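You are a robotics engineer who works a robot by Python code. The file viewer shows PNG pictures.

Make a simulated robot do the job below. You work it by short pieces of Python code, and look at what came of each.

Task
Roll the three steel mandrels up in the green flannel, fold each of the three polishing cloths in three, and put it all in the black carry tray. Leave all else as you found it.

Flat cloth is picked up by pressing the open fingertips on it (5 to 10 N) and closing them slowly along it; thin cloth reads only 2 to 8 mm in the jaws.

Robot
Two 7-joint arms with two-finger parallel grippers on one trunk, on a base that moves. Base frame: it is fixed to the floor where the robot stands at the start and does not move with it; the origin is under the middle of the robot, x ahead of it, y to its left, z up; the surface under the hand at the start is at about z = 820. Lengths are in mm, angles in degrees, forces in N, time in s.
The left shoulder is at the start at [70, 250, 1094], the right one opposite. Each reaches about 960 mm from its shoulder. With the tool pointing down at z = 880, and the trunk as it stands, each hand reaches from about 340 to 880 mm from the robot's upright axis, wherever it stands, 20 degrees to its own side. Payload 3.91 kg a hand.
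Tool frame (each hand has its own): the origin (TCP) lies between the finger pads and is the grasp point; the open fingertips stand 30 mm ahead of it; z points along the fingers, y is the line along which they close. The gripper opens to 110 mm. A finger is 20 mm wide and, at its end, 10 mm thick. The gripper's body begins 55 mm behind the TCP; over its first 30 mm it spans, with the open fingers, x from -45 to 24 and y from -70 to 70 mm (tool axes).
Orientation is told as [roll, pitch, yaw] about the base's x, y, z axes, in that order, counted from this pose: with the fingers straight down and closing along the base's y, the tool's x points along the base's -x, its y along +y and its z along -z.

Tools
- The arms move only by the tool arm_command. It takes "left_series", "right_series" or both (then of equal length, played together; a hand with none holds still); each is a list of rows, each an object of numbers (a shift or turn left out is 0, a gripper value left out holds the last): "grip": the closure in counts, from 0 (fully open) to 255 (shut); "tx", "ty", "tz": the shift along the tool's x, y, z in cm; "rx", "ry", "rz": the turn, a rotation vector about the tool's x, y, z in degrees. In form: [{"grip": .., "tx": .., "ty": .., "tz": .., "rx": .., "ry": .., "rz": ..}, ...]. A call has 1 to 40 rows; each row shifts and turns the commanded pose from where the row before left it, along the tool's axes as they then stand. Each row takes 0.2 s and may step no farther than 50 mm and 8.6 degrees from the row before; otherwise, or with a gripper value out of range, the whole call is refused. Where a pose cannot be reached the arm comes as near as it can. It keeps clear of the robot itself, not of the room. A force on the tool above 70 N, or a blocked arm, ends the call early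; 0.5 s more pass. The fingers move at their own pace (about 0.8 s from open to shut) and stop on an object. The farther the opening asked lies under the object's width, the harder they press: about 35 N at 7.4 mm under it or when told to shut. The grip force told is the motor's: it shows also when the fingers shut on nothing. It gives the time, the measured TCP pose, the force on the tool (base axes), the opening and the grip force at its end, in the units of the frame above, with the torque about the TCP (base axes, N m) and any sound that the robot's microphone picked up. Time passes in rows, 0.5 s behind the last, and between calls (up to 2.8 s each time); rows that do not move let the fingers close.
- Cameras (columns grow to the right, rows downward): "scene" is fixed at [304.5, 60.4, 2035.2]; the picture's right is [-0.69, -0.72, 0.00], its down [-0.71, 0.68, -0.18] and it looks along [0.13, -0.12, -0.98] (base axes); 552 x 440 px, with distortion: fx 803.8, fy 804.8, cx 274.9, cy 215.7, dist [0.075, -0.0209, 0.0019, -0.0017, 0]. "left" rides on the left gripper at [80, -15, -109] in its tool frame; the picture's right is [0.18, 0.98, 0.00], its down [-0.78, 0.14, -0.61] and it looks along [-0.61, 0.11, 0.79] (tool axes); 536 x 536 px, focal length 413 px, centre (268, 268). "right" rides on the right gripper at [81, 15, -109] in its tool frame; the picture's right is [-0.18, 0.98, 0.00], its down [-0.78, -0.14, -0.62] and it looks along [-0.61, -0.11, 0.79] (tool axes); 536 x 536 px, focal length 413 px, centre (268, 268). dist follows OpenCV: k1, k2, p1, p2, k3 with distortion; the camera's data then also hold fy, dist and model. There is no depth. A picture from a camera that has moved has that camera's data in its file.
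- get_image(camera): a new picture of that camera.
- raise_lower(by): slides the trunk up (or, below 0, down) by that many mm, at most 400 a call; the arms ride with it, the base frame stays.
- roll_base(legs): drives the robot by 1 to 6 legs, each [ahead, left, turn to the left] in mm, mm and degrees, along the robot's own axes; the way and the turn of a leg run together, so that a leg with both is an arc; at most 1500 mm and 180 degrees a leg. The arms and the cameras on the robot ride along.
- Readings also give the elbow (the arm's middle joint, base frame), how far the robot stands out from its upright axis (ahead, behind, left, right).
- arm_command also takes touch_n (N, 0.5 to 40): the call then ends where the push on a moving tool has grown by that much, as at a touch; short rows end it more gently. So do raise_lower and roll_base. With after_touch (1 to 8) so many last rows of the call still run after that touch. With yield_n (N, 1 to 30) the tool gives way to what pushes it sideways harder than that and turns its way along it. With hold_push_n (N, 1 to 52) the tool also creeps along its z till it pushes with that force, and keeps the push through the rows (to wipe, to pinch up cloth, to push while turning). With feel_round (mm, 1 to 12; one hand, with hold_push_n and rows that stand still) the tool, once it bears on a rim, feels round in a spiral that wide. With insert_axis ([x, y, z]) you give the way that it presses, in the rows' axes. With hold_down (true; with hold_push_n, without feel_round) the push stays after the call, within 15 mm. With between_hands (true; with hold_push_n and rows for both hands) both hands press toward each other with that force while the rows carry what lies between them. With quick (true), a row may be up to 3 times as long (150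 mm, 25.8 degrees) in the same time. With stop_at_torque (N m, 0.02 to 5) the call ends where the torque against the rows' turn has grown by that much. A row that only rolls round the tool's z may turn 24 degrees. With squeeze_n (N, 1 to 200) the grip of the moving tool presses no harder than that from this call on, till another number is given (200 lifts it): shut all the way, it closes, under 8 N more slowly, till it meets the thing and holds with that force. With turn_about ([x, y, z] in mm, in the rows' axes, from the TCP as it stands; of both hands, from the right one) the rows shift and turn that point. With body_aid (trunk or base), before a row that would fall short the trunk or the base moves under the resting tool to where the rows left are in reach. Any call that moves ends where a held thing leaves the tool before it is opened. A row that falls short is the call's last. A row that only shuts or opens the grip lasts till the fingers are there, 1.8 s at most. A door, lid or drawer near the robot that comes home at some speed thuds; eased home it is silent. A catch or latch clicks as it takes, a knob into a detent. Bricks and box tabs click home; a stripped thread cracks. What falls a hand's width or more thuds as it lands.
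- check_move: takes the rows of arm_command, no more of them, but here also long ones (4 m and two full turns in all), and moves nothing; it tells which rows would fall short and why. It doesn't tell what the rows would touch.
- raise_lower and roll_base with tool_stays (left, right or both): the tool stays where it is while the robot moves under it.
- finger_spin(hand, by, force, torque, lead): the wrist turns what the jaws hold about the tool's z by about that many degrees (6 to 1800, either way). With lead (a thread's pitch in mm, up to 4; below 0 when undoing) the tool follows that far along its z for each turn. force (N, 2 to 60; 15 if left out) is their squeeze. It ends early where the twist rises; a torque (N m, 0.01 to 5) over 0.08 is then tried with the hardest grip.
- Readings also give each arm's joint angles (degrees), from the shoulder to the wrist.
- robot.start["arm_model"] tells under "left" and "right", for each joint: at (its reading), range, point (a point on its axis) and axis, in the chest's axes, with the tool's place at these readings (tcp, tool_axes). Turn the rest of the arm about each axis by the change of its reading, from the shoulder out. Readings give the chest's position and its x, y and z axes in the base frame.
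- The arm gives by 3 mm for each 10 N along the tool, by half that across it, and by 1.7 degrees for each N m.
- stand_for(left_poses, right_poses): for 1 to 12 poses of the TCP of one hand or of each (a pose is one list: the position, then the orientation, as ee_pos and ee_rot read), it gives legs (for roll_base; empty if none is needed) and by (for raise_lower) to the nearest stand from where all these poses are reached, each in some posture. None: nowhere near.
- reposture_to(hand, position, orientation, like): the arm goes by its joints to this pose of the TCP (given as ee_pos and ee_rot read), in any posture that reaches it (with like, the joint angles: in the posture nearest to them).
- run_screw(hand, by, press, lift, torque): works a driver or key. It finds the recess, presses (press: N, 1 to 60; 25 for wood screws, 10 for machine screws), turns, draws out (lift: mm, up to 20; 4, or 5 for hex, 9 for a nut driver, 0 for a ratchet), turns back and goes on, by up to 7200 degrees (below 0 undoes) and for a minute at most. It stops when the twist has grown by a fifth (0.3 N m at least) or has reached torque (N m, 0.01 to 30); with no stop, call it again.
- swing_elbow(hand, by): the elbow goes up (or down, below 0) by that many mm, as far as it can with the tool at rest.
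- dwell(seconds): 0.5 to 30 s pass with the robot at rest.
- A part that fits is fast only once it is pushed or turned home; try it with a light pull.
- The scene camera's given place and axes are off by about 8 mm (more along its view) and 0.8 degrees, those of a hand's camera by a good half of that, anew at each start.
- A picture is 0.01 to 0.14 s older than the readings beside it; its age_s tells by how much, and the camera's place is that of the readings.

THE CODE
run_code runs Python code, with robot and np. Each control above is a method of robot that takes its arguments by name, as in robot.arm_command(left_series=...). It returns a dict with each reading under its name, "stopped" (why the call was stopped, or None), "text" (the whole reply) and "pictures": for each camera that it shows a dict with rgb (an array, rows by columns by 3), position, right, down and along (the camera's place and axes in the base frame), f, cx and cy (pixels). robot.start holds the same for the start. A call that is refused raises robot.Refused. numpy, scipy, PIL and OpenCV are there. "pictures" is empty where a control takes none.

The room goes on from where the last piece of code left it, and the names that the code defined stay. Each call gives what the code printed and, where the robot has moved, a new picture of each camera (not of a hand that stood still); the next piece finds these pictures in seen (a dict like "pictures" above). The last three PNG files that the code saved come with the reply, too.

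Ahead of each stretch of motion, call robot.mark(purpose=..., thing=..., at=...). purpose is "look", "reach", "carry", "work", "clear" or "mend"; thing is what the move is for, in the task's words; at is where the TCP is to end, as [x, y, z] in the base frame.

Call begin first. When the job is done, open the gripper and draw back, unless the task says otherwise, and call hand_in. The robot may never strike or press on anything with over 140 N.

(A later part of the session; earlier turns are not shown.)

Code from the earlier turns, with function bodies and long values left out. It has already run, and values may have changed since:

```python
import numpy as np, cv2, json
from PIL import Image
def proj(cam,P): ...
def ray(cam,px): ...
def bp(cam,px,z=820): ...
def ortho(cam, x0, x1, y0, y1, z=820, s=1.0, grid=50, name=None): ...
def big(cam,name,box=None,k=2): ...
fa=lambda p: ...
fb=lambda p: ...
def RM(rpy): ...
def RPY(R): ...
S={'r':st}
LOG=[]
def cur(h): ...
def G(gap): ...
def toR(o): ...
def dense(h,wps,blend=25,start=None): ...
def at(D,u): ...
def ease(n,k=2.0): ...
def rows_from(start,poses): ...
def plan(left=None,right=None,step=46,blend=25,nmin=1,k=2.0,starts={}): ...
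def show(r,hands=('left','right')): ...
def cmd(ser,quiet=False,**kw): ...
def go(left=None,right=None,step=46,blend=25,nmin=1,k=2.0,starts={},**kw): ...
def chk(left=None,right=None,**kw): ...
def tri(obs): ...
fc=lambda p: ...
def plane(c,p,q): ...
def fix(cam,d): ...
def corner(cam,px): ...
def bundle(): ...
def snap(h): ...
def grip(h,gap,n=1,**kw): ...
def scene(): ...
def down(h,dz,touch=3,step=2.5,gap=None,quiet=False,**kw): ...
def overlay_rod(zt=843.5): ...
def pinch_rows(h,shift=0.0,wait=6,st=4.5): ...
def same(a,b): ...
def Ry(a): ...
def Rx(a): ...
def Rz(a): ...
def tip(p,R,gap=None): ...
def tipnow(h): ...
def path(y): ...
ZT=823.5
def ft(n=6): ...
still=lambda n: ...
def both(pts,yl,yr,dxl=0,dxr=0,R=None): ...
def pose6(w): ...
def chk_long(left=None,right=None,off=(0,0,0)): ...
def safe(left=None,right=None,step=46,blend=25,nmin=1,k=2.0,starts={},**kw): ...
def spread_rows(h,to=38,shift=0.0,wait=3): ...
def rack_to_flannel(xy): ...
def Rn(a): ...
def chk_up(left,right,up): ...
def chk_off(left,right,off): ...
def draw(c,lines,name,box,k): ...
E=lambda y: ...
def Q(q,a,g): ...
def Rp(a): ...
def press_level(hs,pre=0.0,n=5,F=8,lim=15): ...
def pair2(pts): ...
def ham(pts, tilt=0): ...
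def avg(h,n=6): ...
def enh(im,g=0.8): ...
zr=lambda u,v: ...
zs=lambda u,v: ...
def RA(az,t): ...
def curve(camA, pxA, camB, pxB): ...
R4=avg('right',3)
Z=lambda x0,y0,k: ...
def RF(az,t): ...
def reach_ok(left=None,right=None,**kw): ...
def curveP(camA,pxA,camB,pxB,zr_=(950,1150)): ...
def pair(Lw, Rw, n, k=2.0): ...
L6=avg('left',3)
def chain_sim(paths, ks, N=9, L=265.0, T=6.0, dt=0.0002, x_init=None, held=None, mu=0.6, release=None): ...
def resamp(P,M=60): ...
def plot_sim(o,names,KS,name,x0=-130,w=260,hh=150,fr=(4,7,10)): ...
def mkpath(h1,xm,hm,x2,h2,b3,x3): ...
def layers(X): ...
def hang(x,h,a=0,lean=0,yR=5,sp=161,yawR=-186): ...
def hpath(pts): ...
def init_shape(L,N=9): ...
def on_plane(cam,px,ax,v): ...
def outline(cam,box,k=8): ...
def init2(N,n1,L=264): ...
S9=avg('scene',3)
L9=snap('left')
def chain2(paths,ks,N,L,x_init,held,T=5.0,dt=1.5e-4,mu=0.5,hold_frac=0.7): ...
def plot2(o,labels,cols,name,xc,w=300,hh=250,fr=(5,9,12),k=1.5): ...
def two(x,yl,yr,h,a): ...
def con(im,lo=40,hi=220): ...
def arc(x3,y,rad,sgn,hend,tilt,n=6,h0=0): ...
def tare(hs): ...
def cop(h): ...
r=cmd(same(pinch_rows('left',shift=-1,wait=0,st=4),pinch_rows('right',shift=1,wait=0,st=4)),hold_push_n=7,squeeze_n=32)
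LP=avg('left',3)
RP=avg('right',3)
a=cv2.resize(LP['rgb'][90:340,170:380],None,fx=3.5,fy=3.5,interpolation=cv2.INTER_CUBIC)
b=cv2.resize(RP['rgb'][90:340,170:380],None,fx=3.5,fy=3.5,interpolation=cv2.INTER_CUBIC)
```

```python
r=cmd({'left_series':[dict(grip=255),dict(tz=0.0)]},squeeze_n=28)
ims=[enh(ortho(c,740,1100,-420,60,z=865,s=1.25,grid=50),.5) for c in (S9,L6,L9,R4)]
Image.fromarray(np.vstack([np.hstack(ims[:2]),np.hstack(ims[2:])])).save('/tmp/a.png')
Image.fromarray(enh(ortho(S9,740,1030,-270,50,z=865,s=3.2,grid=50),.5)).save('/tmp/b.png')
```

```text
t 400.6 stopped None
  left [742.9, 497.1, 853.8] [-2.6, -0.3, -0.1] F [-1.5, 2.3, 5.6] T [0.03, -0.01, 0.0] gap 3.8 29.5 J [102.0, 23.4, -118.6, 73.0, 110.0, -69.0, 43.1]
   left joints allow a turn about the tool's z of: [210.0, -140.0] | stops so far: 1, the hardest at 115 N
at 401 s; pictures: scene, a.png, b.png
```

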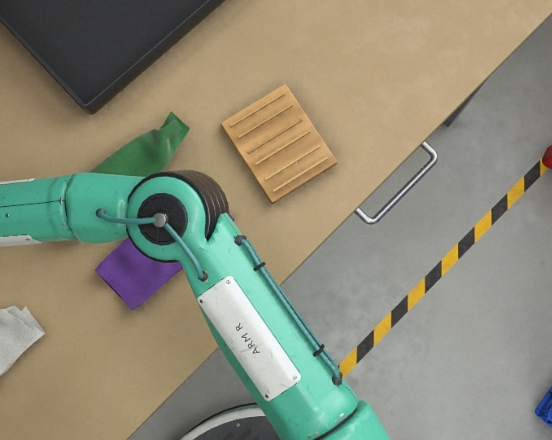

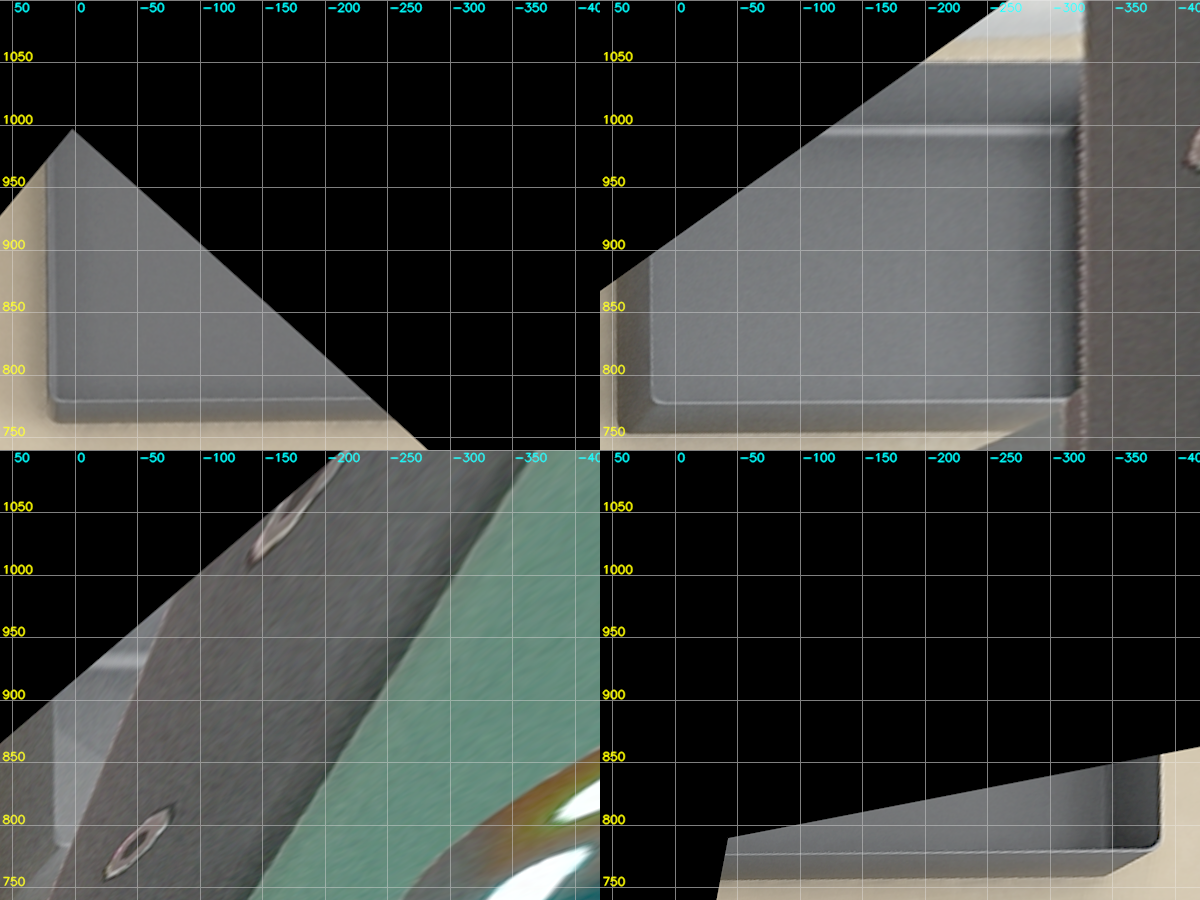

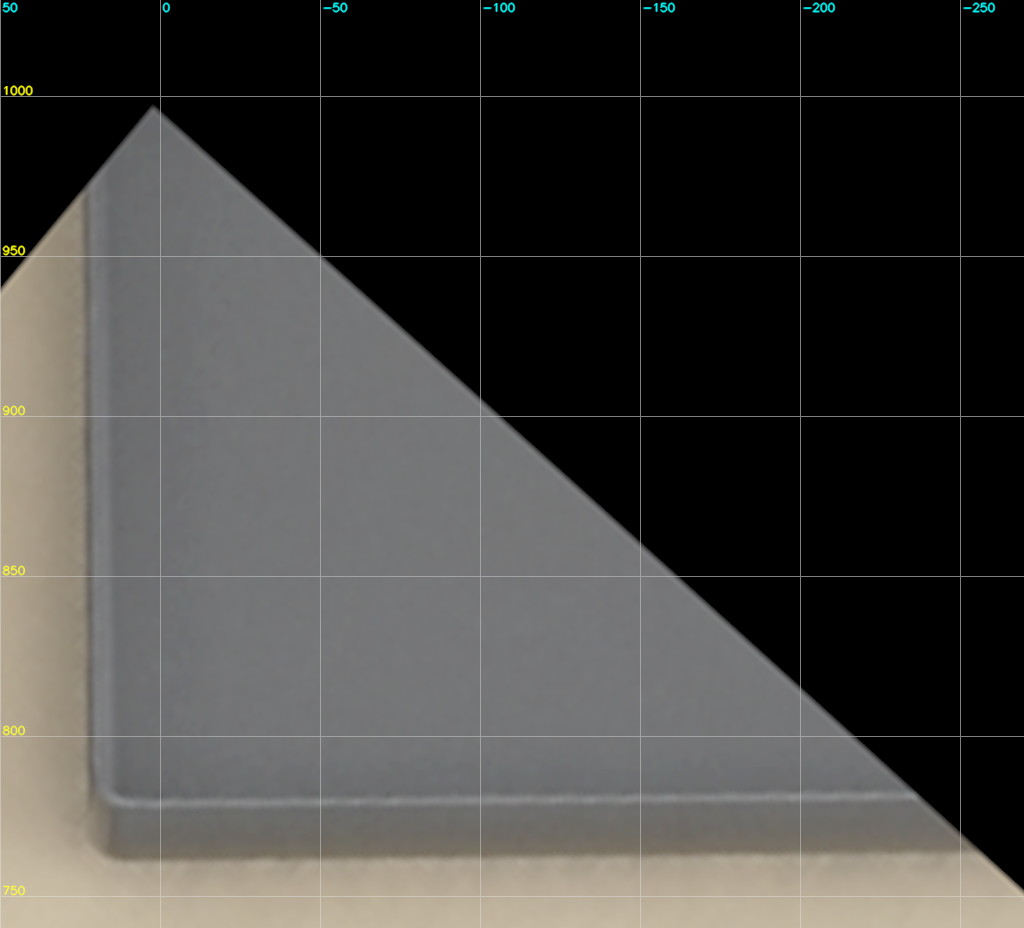

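```python
robot.mark(purpose="carry", thing="folded pink polishing cloth to the black carry tray", at=[745,497,945])
Ro=lambda s,t=0: Rx(s)@Ry(-t)@RM([0,0,0])
tl,tr=tipnow('left'),tipnow('right'); print(tl,tr)
r=safe(left=[tip([743,tl[1]+0.5,ZT+25],Ro(-3)),tip([745,tl[1]+1,ZT+90],Ro(-4))],right=[tip([750,tr[1]-0.5,ZT+28],Ro(3)),tip([751,tr[1]-1,ZT+92],Ro(4))],step=20,k=2.5)
LP=avg('left',3); RP=avg('right',3)
Image.fromarray(cv2.resize(np.hstack([RP['rgb'][0:340,150:536],LP['rgb'][0:340,0:386]]),None,fx=2,fy=2,interpolation=cv2.INTER_CUBIC)).save('/tmp/a.png')
```

```text
[743.05 495.53 823.84] [750.41 303.69 826.42]
t 403.0 stopped None
  left [744.9, 497.1, 939.3] [-3.9, 0.1, 0.1] F [-0.3, -0.5, -0.6] T [0.03, -0.03, -0.01] gap 3.7 29.1 J [107.8, 24.6, -115.0, 72.8, 113.7, -76.1, 42.2]
  right [751.6, 300.3, 942.5] [4.0, 0.2, 0.0] F [0.1, -0.1, -0.1] T [0.02, 0.03, -0.01] gap 3.2 35.8 J [102.5, 12.8, -106.3, 64.1, -70.5, 80.4, -131.8]
   left joints allow a turn about the tool's z of: [210.0, -140.0] | right joints allow a turn about the tool's z of: [320.0, -40.0] | stops so far: 1, the hardest at 115 N
at 403 s; pictures: scene, right, left, a.png
```

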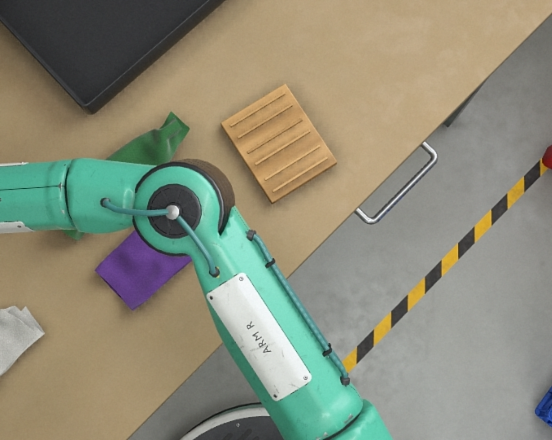

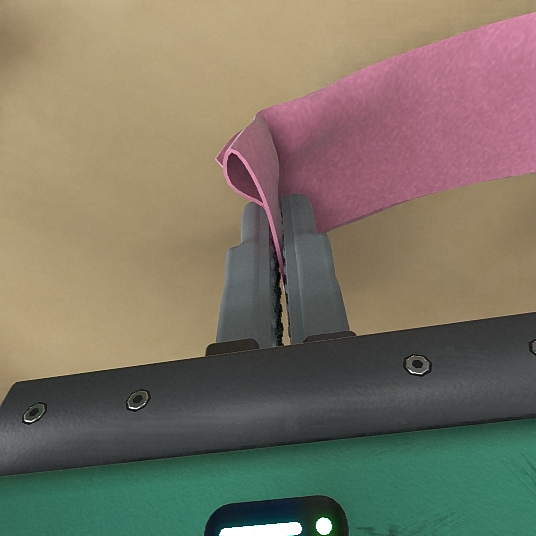

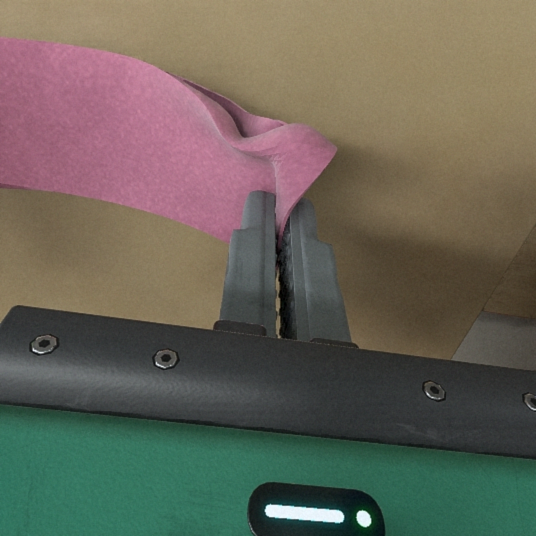

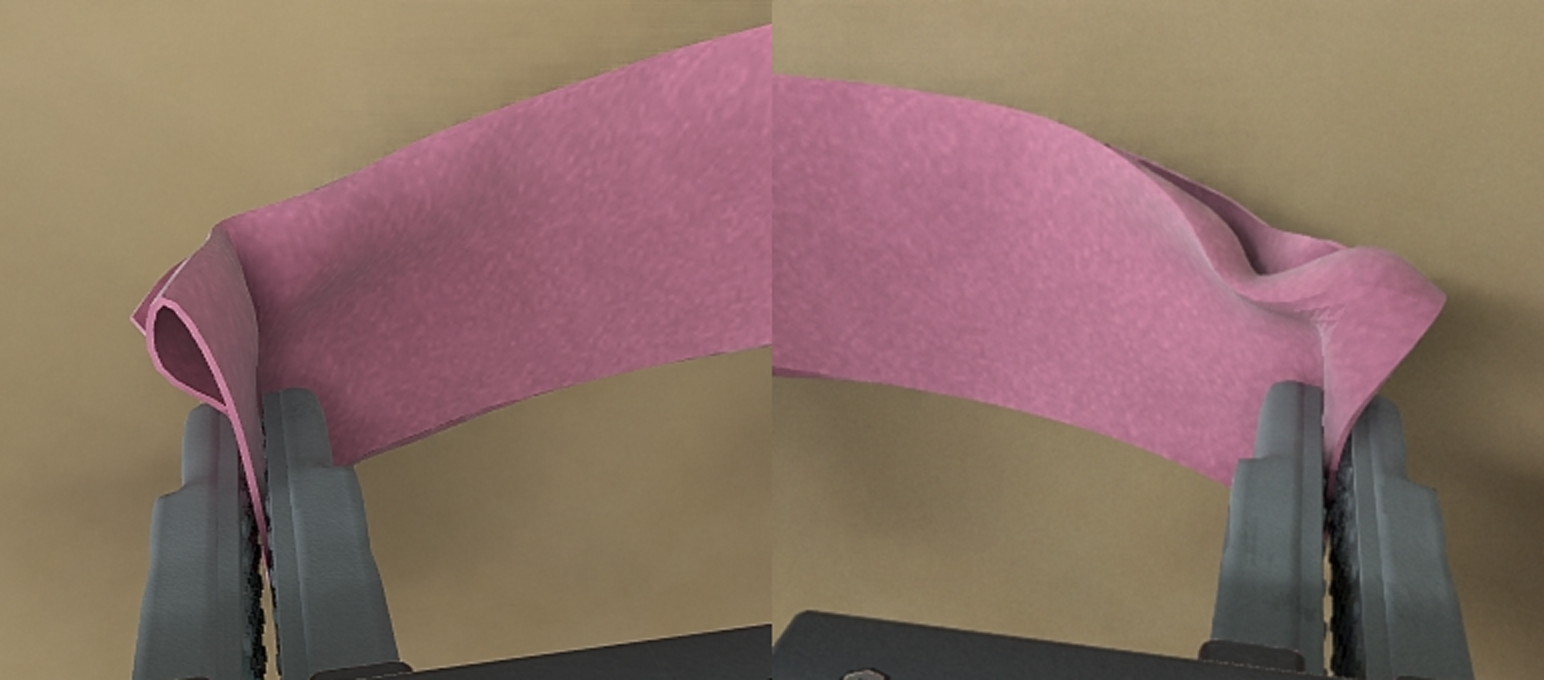

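```python
print(on_plane(RP,[(536,172),(450,187),(335,230)],0,777).round(0).tolist(), on_plane(RP,[(536,12),(400,55)],0,708).round(0).tolist())
print(on_plane(LP,[(0,187),(100,195),(228,240)],0,772).round(0).tolist(), on_plane(LP,[(0,38),(100,48)],0,706).round(0).tolist())
off=np.array([118-35.6,-150-343.7,0])
for t in (10,15,20):
    print(t,chk_off([tip([1011,-52,ZT+70],Ro(-4,t)),tip([1011,-52,ZT+6],Ro(-4,t)),tip([1011,-25,ZT+6],Ro(-4,t))],[tip([1012,-246,ZT+70],Ro(4,t)),tip([1012,-246,ZT+6],Ro(4,t)),tip([1012,-273,ZT+6],Ro(4,t))],off))
```

```text
[[777.0, 429.0, 872.0], [777.0, 388.0, 870.0], [777.0, 327.0, 888.0]] [[708.0, 419.0, 865.0], [708.0, 358.0, 886.0]]
[[772.0, 368.0, 885.0], [772.0, 410.0, 875.0], [772.0, 476.0, 892.0]] [[706.0, 385.0, 890.0], [706.0, 415.0, 875.0]]
10 left hand would fall short: row 1, 2, 3 (row 1: joint 4 at its end (1 is at the shoulder); short by 34.0 mm and 2.0 degrees || right hand would fall short: row 1, 2, 3 (row 1: the arm is stretched; short by 41.0 mm and 2.0 degrees
15 left hand would fall short: row 1, 2, 3 (row 1: the arm is stretched; short by 13.0 mm and 1.0 degrees || right hand would fall short: row 1, 2, 3 (row 1: the arm is stretched; short by 16.0 mm and 1.0 degrees
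20 every row is in reach
at 403 s; pictures: scene
```

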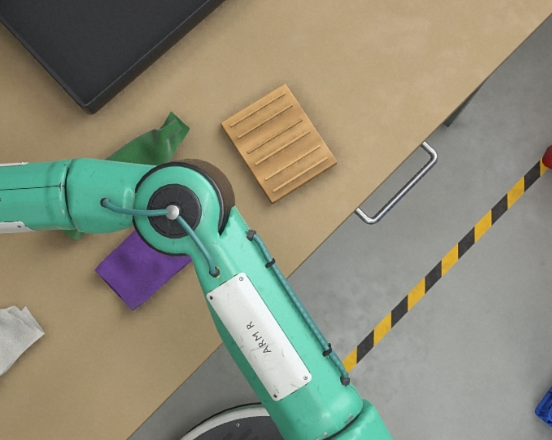

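```python
robot.mark(purpose="carry", thing="folded pink polishing cloth to the black carry tray", at=[1000,-48,925])
tl,tr=tipnow('left'),tipnow('right')
r=safe(left=[tip(tl+[0,5,28],Ro(-4,4))],right=[tip(tr+[-2,-5,26],Ro(4,4))],step=15,quiet=True)
r=robot.roll_base(legs=[[84,-492,0]]); S['r']=r; LOG.append(r); show(r,['left','right']); print([l for l in r['text'].split('\n') if not l.startswith(('left','right','chest','stands','trunk'))])
tl,tr=tipnow('left'),tipnow('right'); sp=tl[1]-tr[1]; print(tl,tr,sp)
yl=-48
r=safe(left=[tip([960,yl,ZT+100],Ro(-4,16)),tip([1000,yl,ZT+62],Ro(-4,21))],right=[tip([962,yl-sp,ZT+102],Ro(4,16)),tip([1002,yl-sp,ZT+64],Ro(4,21))],step=28,k=2.5)
LP=avg('left',3); RP=avg('right',3)
Image.fromarray(enh(np.hstack([RP['rgb'],LP['rgb']]),.7)).save('/tmp/a.png')
```

```text
t 407.3 stopped None
  left [826.3, 8.3, 967.0] [-4.1, -3.9, -0.7] F [-0.5, -0.6, -0.4] T [0.02, -0.07, 0.01] gap 3.7 29.3 J [111.4, 26.4, -115.7, 76.4, 112.7, -74.2, 43.6]
  right [827.8, -198.4, 967.7] [4.1, -4.3, -0.9] F [0.2, -0.4, -0.3] T [0.08, 0.04, -0.01] gap 3.2 34.7 J [105.5, 15.2, -106.1, 69.3, -72.8, 78.5, -128.9]
   stops so far: 1, the hardest at 115 N
['time: 407.3', 'robot x, y, heading: [111.9, -141.9, -0.7]', 'stops so far: 1, the hardest at 115 N']
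[828.31   5.92 937.16] [ 830.07 -196.5   937.85] 202.42107873427597
t 410.4 stopped None
  left [989.2, -45.4, 913.8] [-4.2, -20.9, 1.4] F [-0.5, -0.6, -0.2] T [0.03, -0.07, 0.01] gap 3.7 28.6 J [98.0, 6.2, -115.1, 37.8, 106.4, -61.6, 32.0]
  right [990.9, -251.2, 915.5] [4.4, -21.0, -1.8] F [0.3, -0.8, -0.9] T [0.13, 0.01, 0.03] gap 3.2 34.9 J [95.0, 5.1, -106.0, 34.3, -81.1, 64.8, -150.2]
   left joints allow a turn about the tool's z of: [200.0, -140.0] | right joints allow a turn about the tool's z of: [320.0, -20.0] | stops so far: 1, the hardest at 115 N
at 410 s; pictures: scene, right, left, a.png
```

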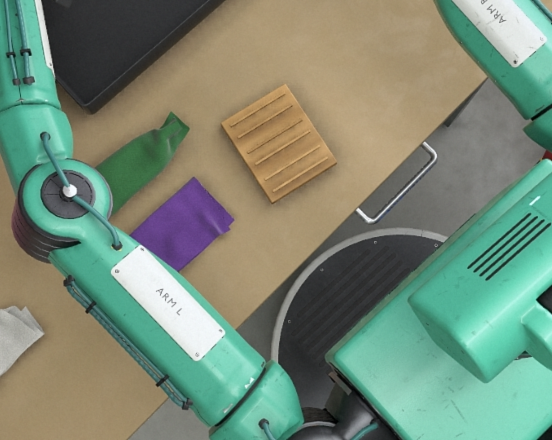

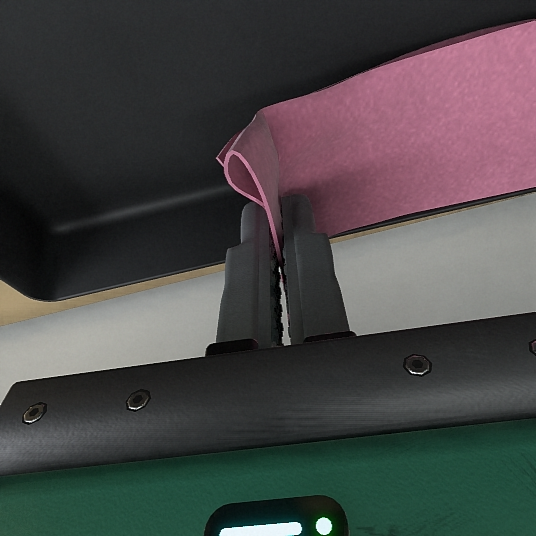

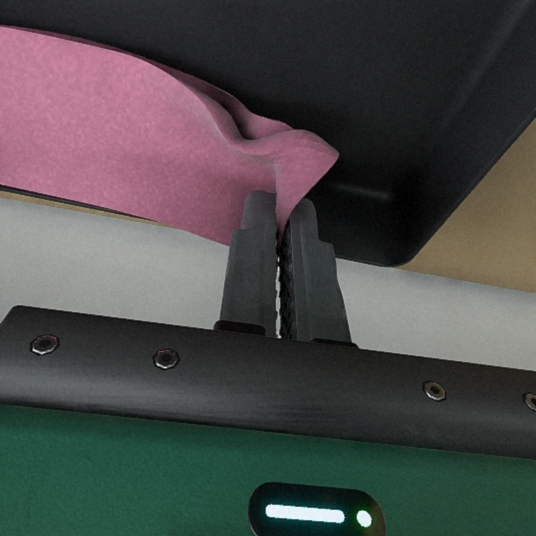

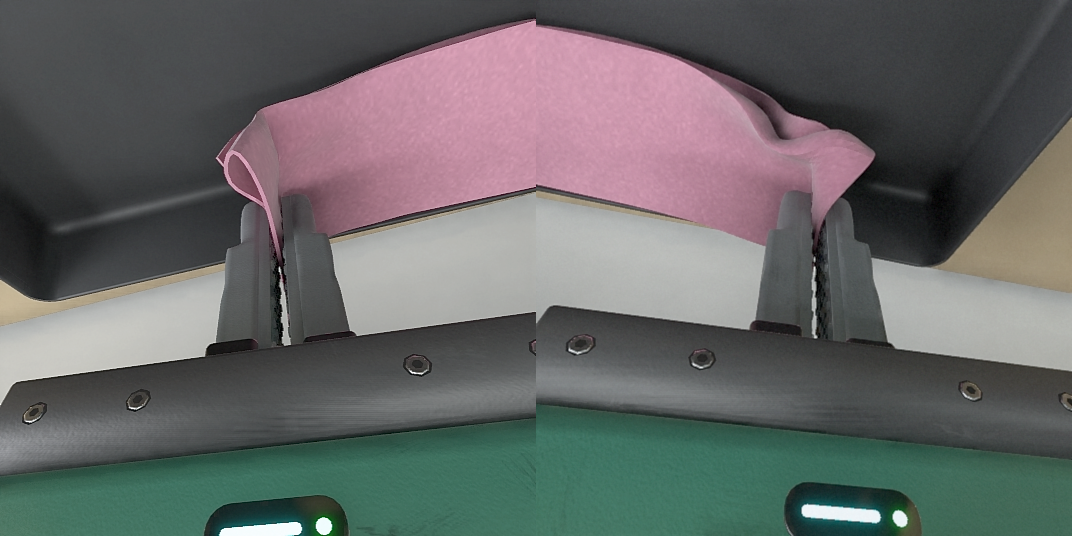

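```python
for z in (865,):
    print('rim R',bp(RP,[(0,277),(45,301),(130,285),(220,265),(340,236),(500,194)],z).round(0).tolist())
    print('rim L',bp(LP,[(10,187),(150,221),(340,259),(400,266),(470,192),(535,115)],z).round(0).tolist())
print('fillet R',bp(RP,[(55,228),(215,191)],826).round(0).tolist(),'L',bp(LP,[(330,188),(392,197),(420,135),(500,30)],826).round(0).tolist())
print('wall foot',bp(RP,[(0,325),(200,275)],821).round(0).tolist(),bp(LP,[(420,272),(535,293)],821).round(0).tolist())
print(tipnow('left'),tipnow('right'))
print(on_plane(RP,[(536,187),(450,207),(335,232)],0,1029).round(0).tolist(), on_plane(RP,[(536,20),(400,58),(270,108)],0,962).round(0).tolist())
```

```text
rim R [[1025.0, -390.0, 865.0], [1054.0, -386.0, 865.0], [1057.0, -338.0, 865.0], [1056.0, -287.0, 865.0], [1054.0, -221.0, 865.0], [1048.0, -141.0, 865.0]]
rim L [[1047.0, -177.0, 865.0], [1051.0, -108.0, 865.0], [1050.0, -7.0, 865.0], [1045.0, 24.0, 865.0], [986.0, 27.0, 865.0], [948.0, 26.0, 865.0]]
fillet R [[1041.0, -377.0, 826.0], [1041.0, -282.0, 826.0]] L [[1040.0, -17.0, 826.0], [1037.0, 17.0, 826.0], [994.0, 12.0, 826.0], [943.0, 17.0, 826.0]]
wall foot [[1139.0, -489.0, 821.0], [1129.0, -319.0, 821.0]] [[1108.0, 69.0, 821.0], [1105.0, 155.0, 821.0]]
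[999.92 -47.54 885.86] [1001.69 -249.45  887.56]
[[1029.0, -137.0, 879.0], [1029.0, -175.0, 879.0], [1029.0, -226.0, 879.0]] [[962.0, -154.0, 861.0], [962.0, -198.0, 863.0], [962.0, -244.0, 872.0]]
at 410 s; pictures: none, as the robot has not moved
```

```python
robot.mark(purpose="carry", thing="folded pink polishing cloth into the black carry tray", at=[995,-46,861])
r=safe(left=[tip([1000,-48,848],Ro(-3,21)),tip([1006,-48,833.5],Ro(-2,21))],right=[tip([1002,-251,852],Ro(3,21)),tip([1008,-251,837.5],Ro(2,21))],step=14,k=3,blend=10)
robot.mark(purpose="clear", thing="folded pink polishing cloth in the tray", at=[985,-25,925])
def opening(h,to,n=4):
    s=1 if h=='left' else -1; g=S['r'][h+'_finger_gap']; rows=[]
    for x in np.linspace(14,to,n): rows.append(dict(grip=G(x),ty=s*(x-g)/20)); g=x
    return rows+still(1)
r=cmd({'left_series':opening('left',40),'right_series':opening('right',50)},squeeze_n=200)
LP=avg('left',3); RP=avg('right',3)
Image.fromarray(enh(cv2.resize(np.hstack([RP['rgb'][0:340,120:536],LP['rgb'][0:340,0:416]]),None,fx=1.8,fy=1.8,interpolation=cv2.INTER_CUBIC),.8)).save('/tmp/a.png')
```

```text
t 412.3 stopped None
  left [994.8, -46.5, 861.6] [-2.4, -21.2, 0.8] F [-0.3, -0.6, 0.8] T [0.06, -0.04, 0.01] gap 3.7 28.7 J [92.9, 3.8, -114.9, 32.9, 103.7, -59.4, 30.8]
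  right [997.7, -251.3, 865.8] [2.3, -20.9, -0.6] F [0.3, -1.1, 0.9] T [0.17, 0.03, 0.03] gap 3.2 34.9 J [90.5, 1.7, -106.7, 27.7, -82.3, 62.6, -153.5]
   left joints allow a turn about the tool's z of: [200.0, -140.0] | right joints allow a turn about the tool's z of: [330.0, -10.0] | stops so far: 1, the hardest at 115 N
t 413.6 stopped None
  left [995.9, -28.6, 860.3] [-2.4, -21.0, 0.8] F [-0.2, -0.6, 0.0] T [0.08, -0.03, 0.02] gap 39.7 0.0 J [93.0, 5.8, -114.4, 34.3, 103.2, -59.4, 30.0]
  right [997.6, -274.9, 863.9] [2.1, -20.9, -0.6] F [0.2, -1.2, -0.9] T [0.16, 0.0, 0.05] gap 50.3 0.0 J [90.8, 4.8, -106.9, 30.6, -82.7, 62.1, -153.6]
   left joints allow a turn about the tool's z of: [200.0, -140.0] | right joints allow a turn about the tool's z of: [330.0, -10.0] | stops so far: 1, the hardest at 115 N
at 414 s; pictures: scene, right, left, a.png
```

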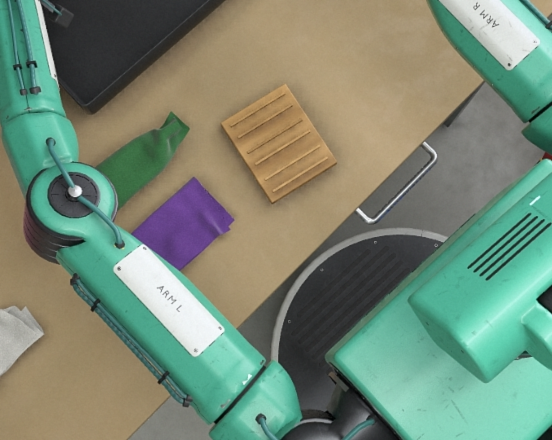

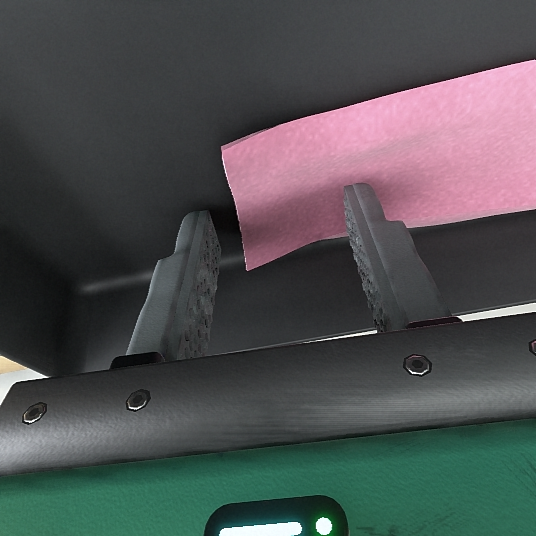

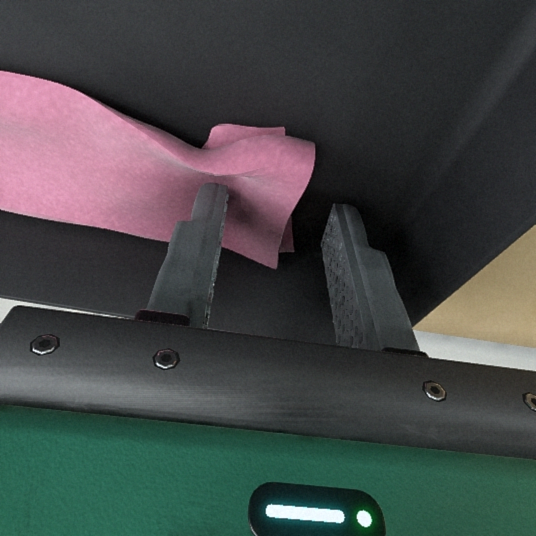

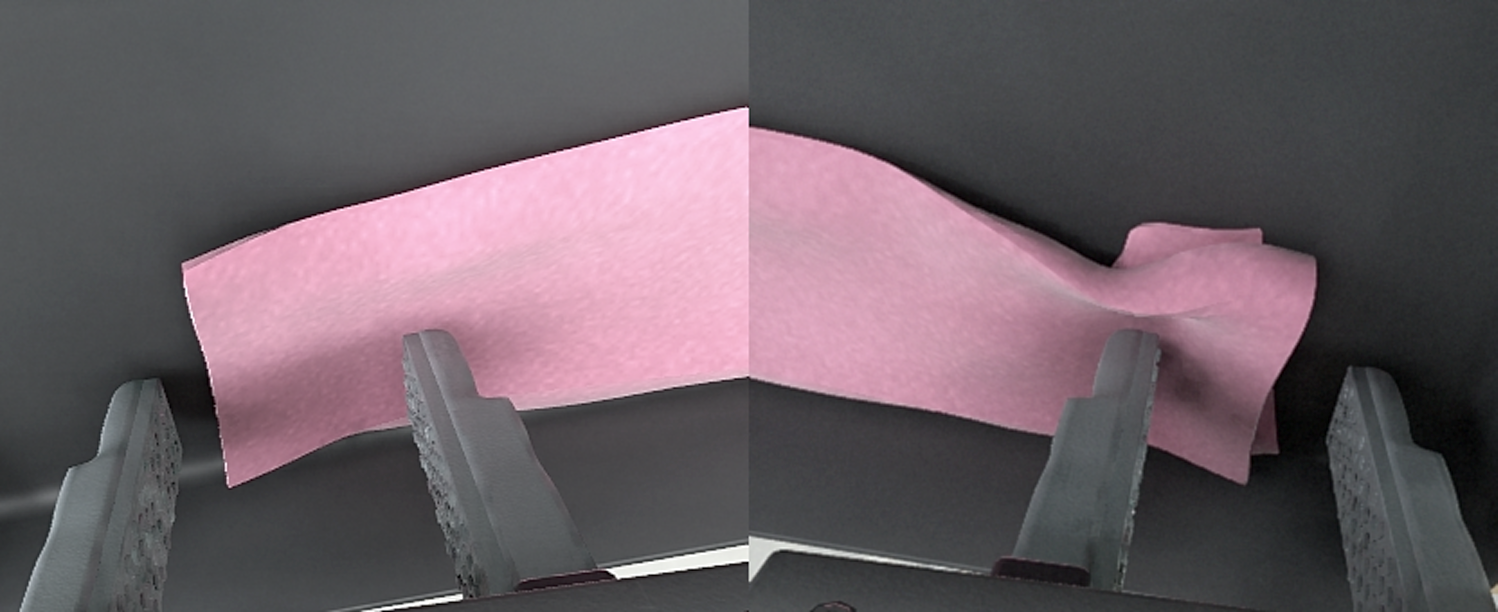

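```python
tl,tr=tipnow('left'),tipnow('right')
r=safe(left=[tip(tl+[0,0,25],Ro(-2,21)),tip([975,-45,ZT+95],Ro(0,16))],right=[tip(tr+[0,0,25],Ro(2,21)),tip([975,-255,ZT+97],Ro(0,16))],step=30,blend=12)
LP=avg('left',3); RP=avg('right',3)
o1=ortho(LP,900,1080,-170,40,z=829,s=3.4); o2=ortho(RP,900,1080,-330,-130,z=829,s=3.4); Image.fromarray(enh(np.hstack([o1,o2]),.8)).save('/tmp/b.png')
big(LP,'/tmp/a.png',box=(0,0,400,260),k=3)
```

```text
t 415.1 stopped None
  left [965.3, -45.3, 948.2] [0.2, -16.1, -0.1] F [-0.1, -0.7, 0.0] T [0.07, -0.02, 0.02] gap 39.7 0.1 J [101.8, 6.1, -115.4, 40.1, 107.1, -70.3, 32.7]
  right [966.5, -254.6, 949.7] [0.0, -16.1, 0.1] F [0.4, -0.8, -0.2] T [0.11, 0.06, 0.03] gap 50.3 0.1 J [98.7, 5.9, -106.2, 37.7, -80.9, 73.5, -149.3]
   left joints allow a turn about the tool's z of: [200.0, -140.0] | right joints allow a turn about the tool's z of: [320.0, -20.0] | stops so far: 1, the hardest at 115 N
at 415 s; pictures: scene, right, left, b.png, a.png
```

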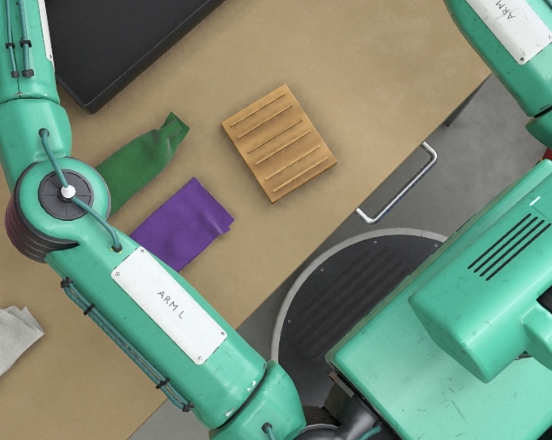

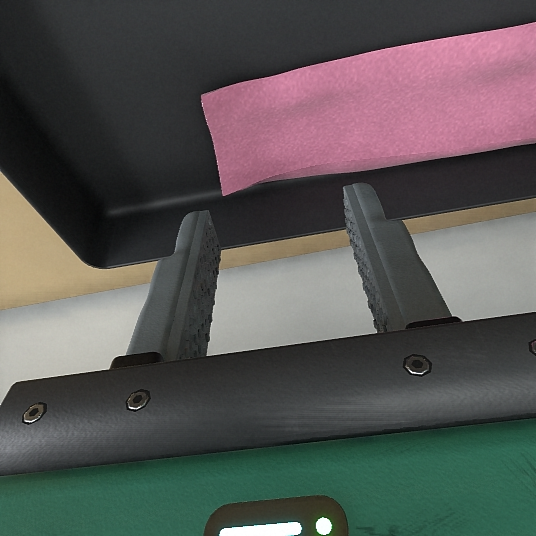

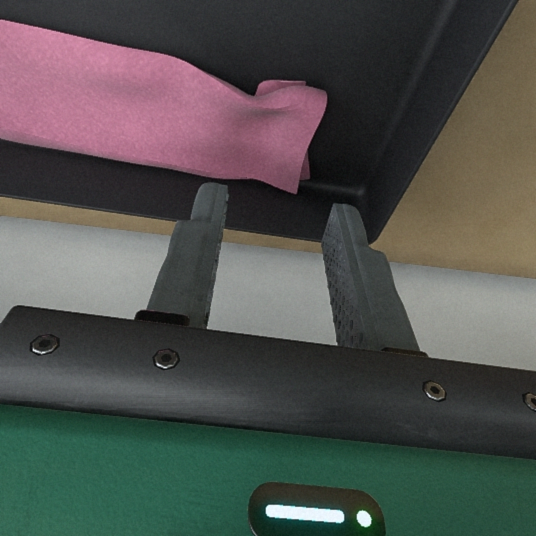

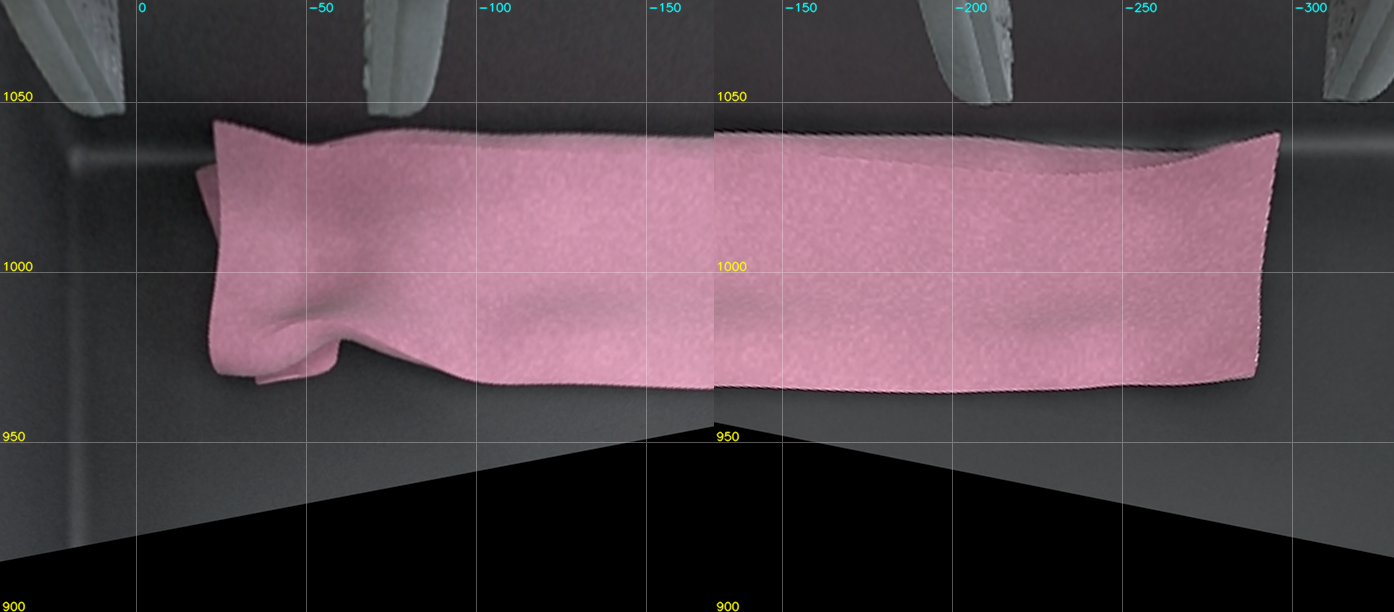

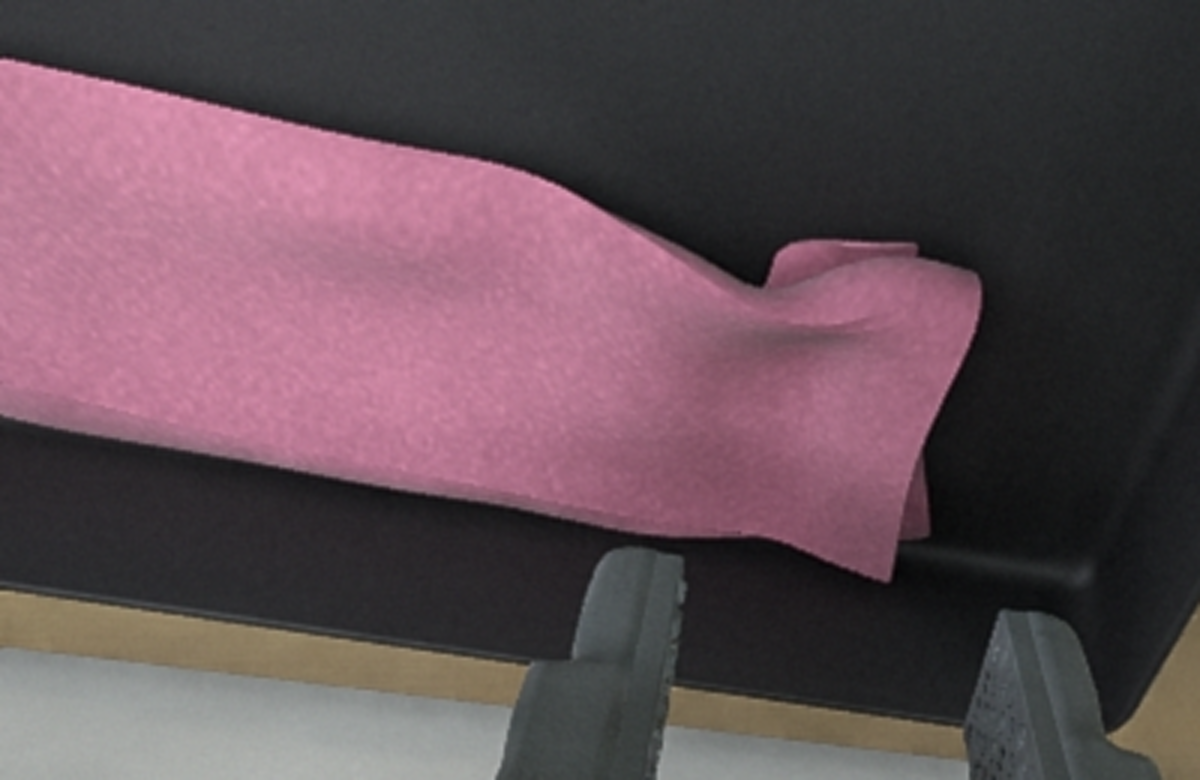

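```python
for dy in (120,200,280):
    off=np.array([0,dy,0.])
    print(dy,chk_off([tip([800,150+dy,ZT+110],Ro(0)),tip([597,540,ZT+70],Ro(-3)),tip([597,540,ZT],Ro(-3))],[tip([800,-100+dy,ZT+110],Ro(0)),tip([603,300,ZT+70],Ro(3)),tip([603,325,ZT],Ro(3))],off))
```

```text
120 right hand would fall short: row 2, 3 (row 2: joint 2 at its end (1 is at the shoulder); short by 32.0 mm and 0.0 degrees
200 every row is in reach
280 every row is in reach
at 415 s; pictures: scene
```

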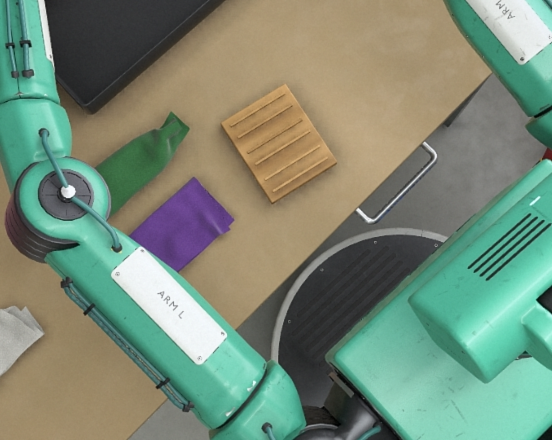

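```python
robot.mark(purpose="reach", thing="both ends of the folded white polishing cloth", at=[600,540,915])
r=safe(left=[tip([830,-10,ZT+85],Ro(0,14),50)],right=[tip([830,-230,ZT+87],Ro(0,14),50)],step=40,quiet=True)
LQ=avg('left',3); RQ=avg('right',3)
Image.fromarray(enh(np.vstack([cv2.resize(LQ['rgb'][190:330,0:300],None,fx=4,fy=4,interpolation=cv2.INTER_CUBIC),cv2.resize(RQ['rgb'][190:330,150:450],None,fx=4,fy=4,interpolation=cv2.INTER_CUBIC)]),.8)).save('/tmp/a.png')
r=robot.roll_base(legs=[[-10,250,0]]); S['r']=r; LOG.append(r); print([l for l in r['text'].split('\n') if not l.startswith(('left','right','chest','stands','trunk'))])
r=safe(left=[tip([660,470,ZT+85],Ro(-1,5),50),tip([602,540,ZT+62],Ro(-2),50)],right=[tip([670,230,ZT+87],Ro(1,5),50),tip([606,298,ZT+64],Ro(2),50)],step=44,blend=40)
LW=avg('left',3); RW=avg('right',3)
o1=ortho(LW,520,680,400,620,z=827,s=3); o2=ortho(RW,520,680,230,450,z=827,s=3); Image.fromarray(np.hstack([o1,o2])).save('/tmp/b.png')
```

```text
['time: 419.6', 'robot x, y, heading: [104.5, 109.9, -1.3]', 'stops so far: 1, the hardest at 115 N']
t 422.9 stopped None
  left [602.5, 540.3, 917.7] [-1.9, -0.2, 0.0] F [-0.1, -0.5, -0.6] T [0.05, 0.0, 0.0] gap 49.7 0.1 J [121.4, 77.6, -122.3, 113.9, 96.5, -84.7, 35.5]
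  right [605.7, 296.7, 918.7] [1.8, 0.0, 0.0] F [0.4, -0.5, 0.0] T [0.07, 0.06, 0.01] gap 50.3 0.1 J [105.5, -8.7, -103.8, 81.9, -72.1, 74.7, -94.7]
   left joints allow a turn about the tool's z of: [200.0, -130.0] | right joints allow a turn about the tool's z of: [210.0, -80.0] | stops so far: 1, the hardest at 115 N
at 423 s; pictures: scene, right, left, a.png, b.png
```

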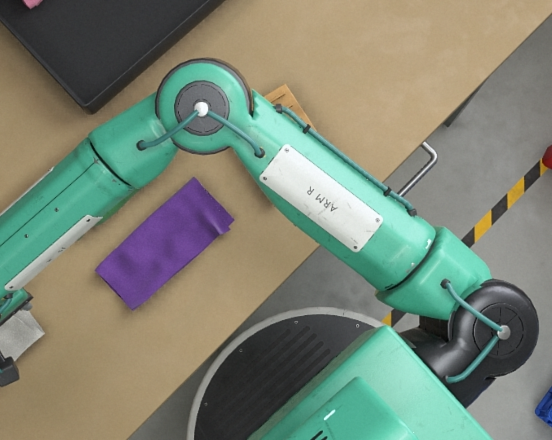

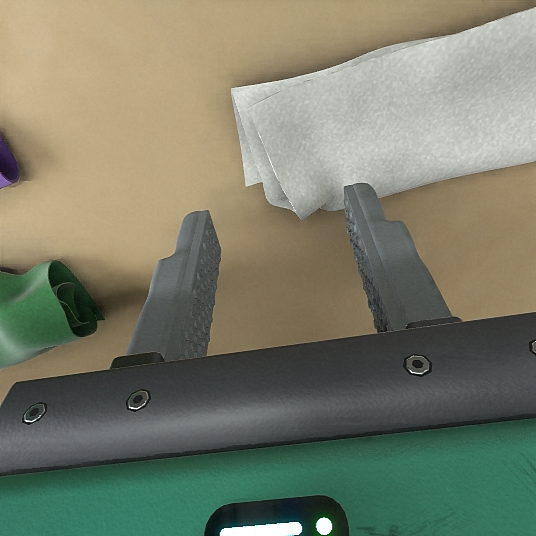

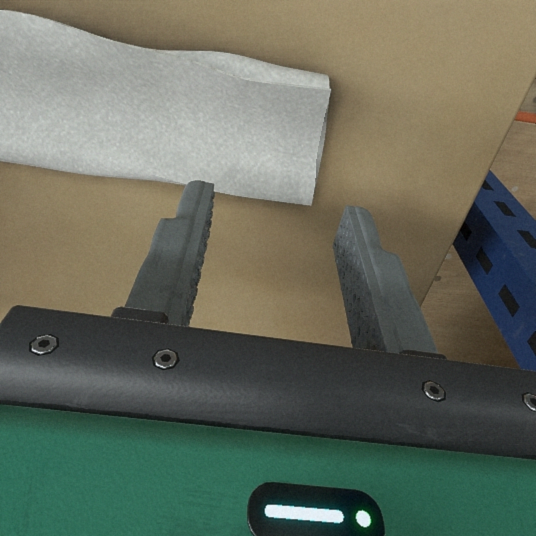

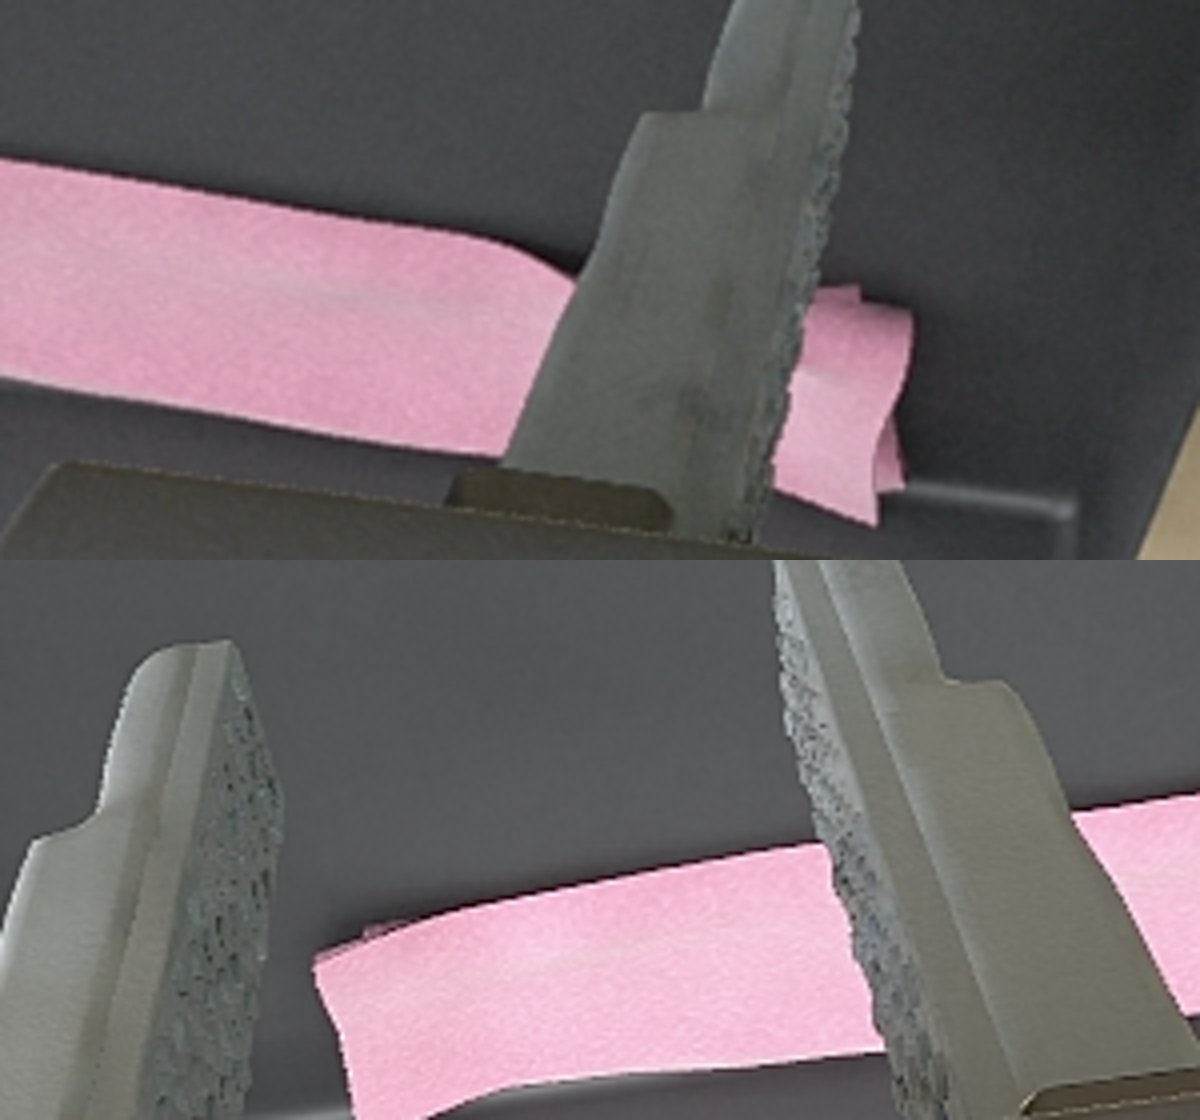

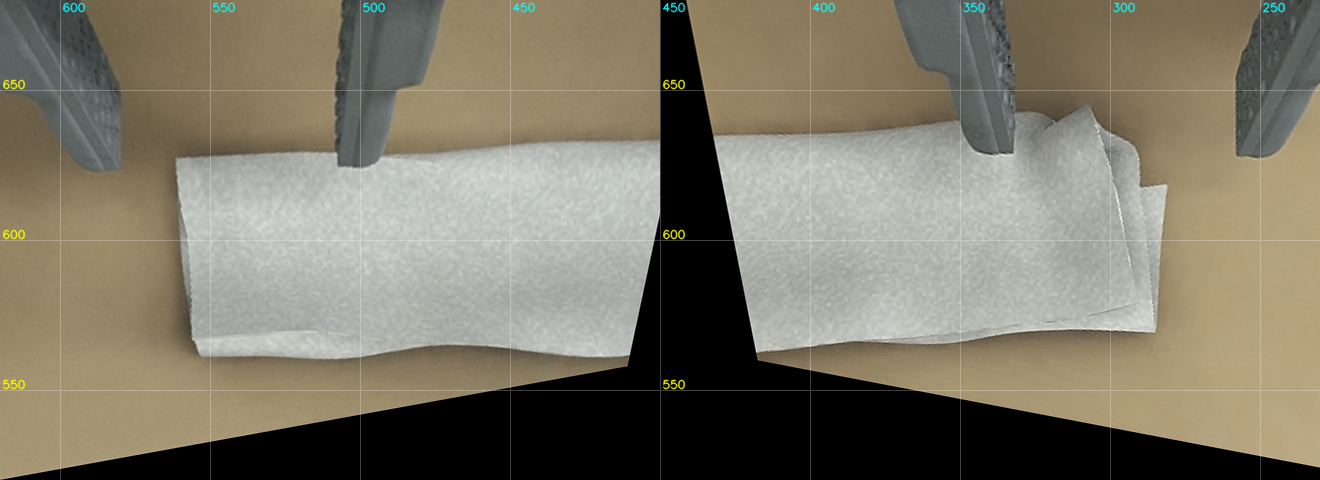

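```python
def sweep(cA,cB,x0,x1,y0,y1,zs,s=1.5,win=(9,31)):
    sc_=[]
    for z in zs:
        A=ortho(cA,x0,x1,y0,y1,z=z,s=s,grid=0).astype(np.float32).mean(2); Bm=ortho(cB,x0,x1,y0,y1,z=z,s=s,grid=0).astype(np.float32).mean(2)
        A=cv2.GaussianBlur(A,(0,0),1.2)-cv2.GaussianBlur(A,(0,0),4); Bm=cv2.GaussianBlur(Bm,(0,0),1.2)-cv2.GaussianBlur(Bm,(0,0),4)
        A=np.clip(A,-3,3); Bm=np.clip(Bm,-3,3)
        f=lambda M:cv2.blur(M,(win[1],win[0]))
        sc_.append(f(A*Bm)/np.sqrt(f(A*A)*f(Bm*Bm)+1e-6))
    return np.array(sc_)
zs=np.arange(818,852,1.0)
outs=[]
for cA,cB,ys in ((LP,LQ,[(-130,-100),(-160,-130)]),(RP,RQ,[(-185,-150),(-250,-215),(-280,-250)])):
    for y0,y1 in ys:
        V=sweep(cA,cB,955,1050,y0,y1,zs).mean(2)   # z by x
        im=np.clip(V[::-1,::-1]*400+40,0,255).astype(np.uint8); im=cv2.resize(im,(570,204),interpolation=cv2.INTER_NEAREST); cv2.putText(im,f'{y0}..{y1}',(5,15),0,.5,255,1); outs.append(im)
        X=1050-(np.arange(V.shape[1])+.5)/1.5
        print((y0,y1),[(int(X[i]),int(zs[V[:,i].argmax()])) for i in range(V.shape[1]-20,15,-9)])
outs.append(outs[0]*0)
Image.fromarray(np.vstack([np.hstack(outs[i:i+2]) for i in (0,2,4)])).save('/tmp/a.png')
print(S['r']['left_elbow'], [len(q['pictures']) for q in LOG[-20:]])
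```

```text
(-130, -100) [(968, 826), (974, 825), (980, 831), (986, 829), (992, 828), (998, 828), (1004, 828), (1010, 828), (1016, 829), (1022, 839), (1028, 835), (1034, 832)]
(-160, -130) [(968, 826), (974, 824), (980, 830), (986, 822), (992, 828), (998, 827), (1004, 827), (1010, 827), (1016, 828), (1022, 829), (1028, 834), (1034, 831)]
(-185, -150) [(968, 818), (974, 851), (980, 850), (986, 825), (992, 820), (998, 839), (1004, 832), (1010, 818), (1016, 833), (1022, 818), (1028, 830), (1034, 851)]
(-250, -215) [(968, 833), (974, 837), (980, 845), (986, 818), (992, 833), (998, 833), (1004, 834), (1010, 834), (1016, 836), (1022, 835), (1028, 834), (1034, 837)]
(-280, -250) [(968, 837), (974, 840), (980, 839), (986, 820), (992, 838), (998, 836), (1004, 839), (1010, 835), (1016, 841), (1022, 839), (1028, 842), (1034, 839)]
[286.0, 743.1, 1135.0] [0, 0, 0, 0, 0, 0, 0, 0, 0, 0, 0, 0, 0, 0, 0, 0, 0, 0, 0, 0]
at 423 s; pictures: a.png
```

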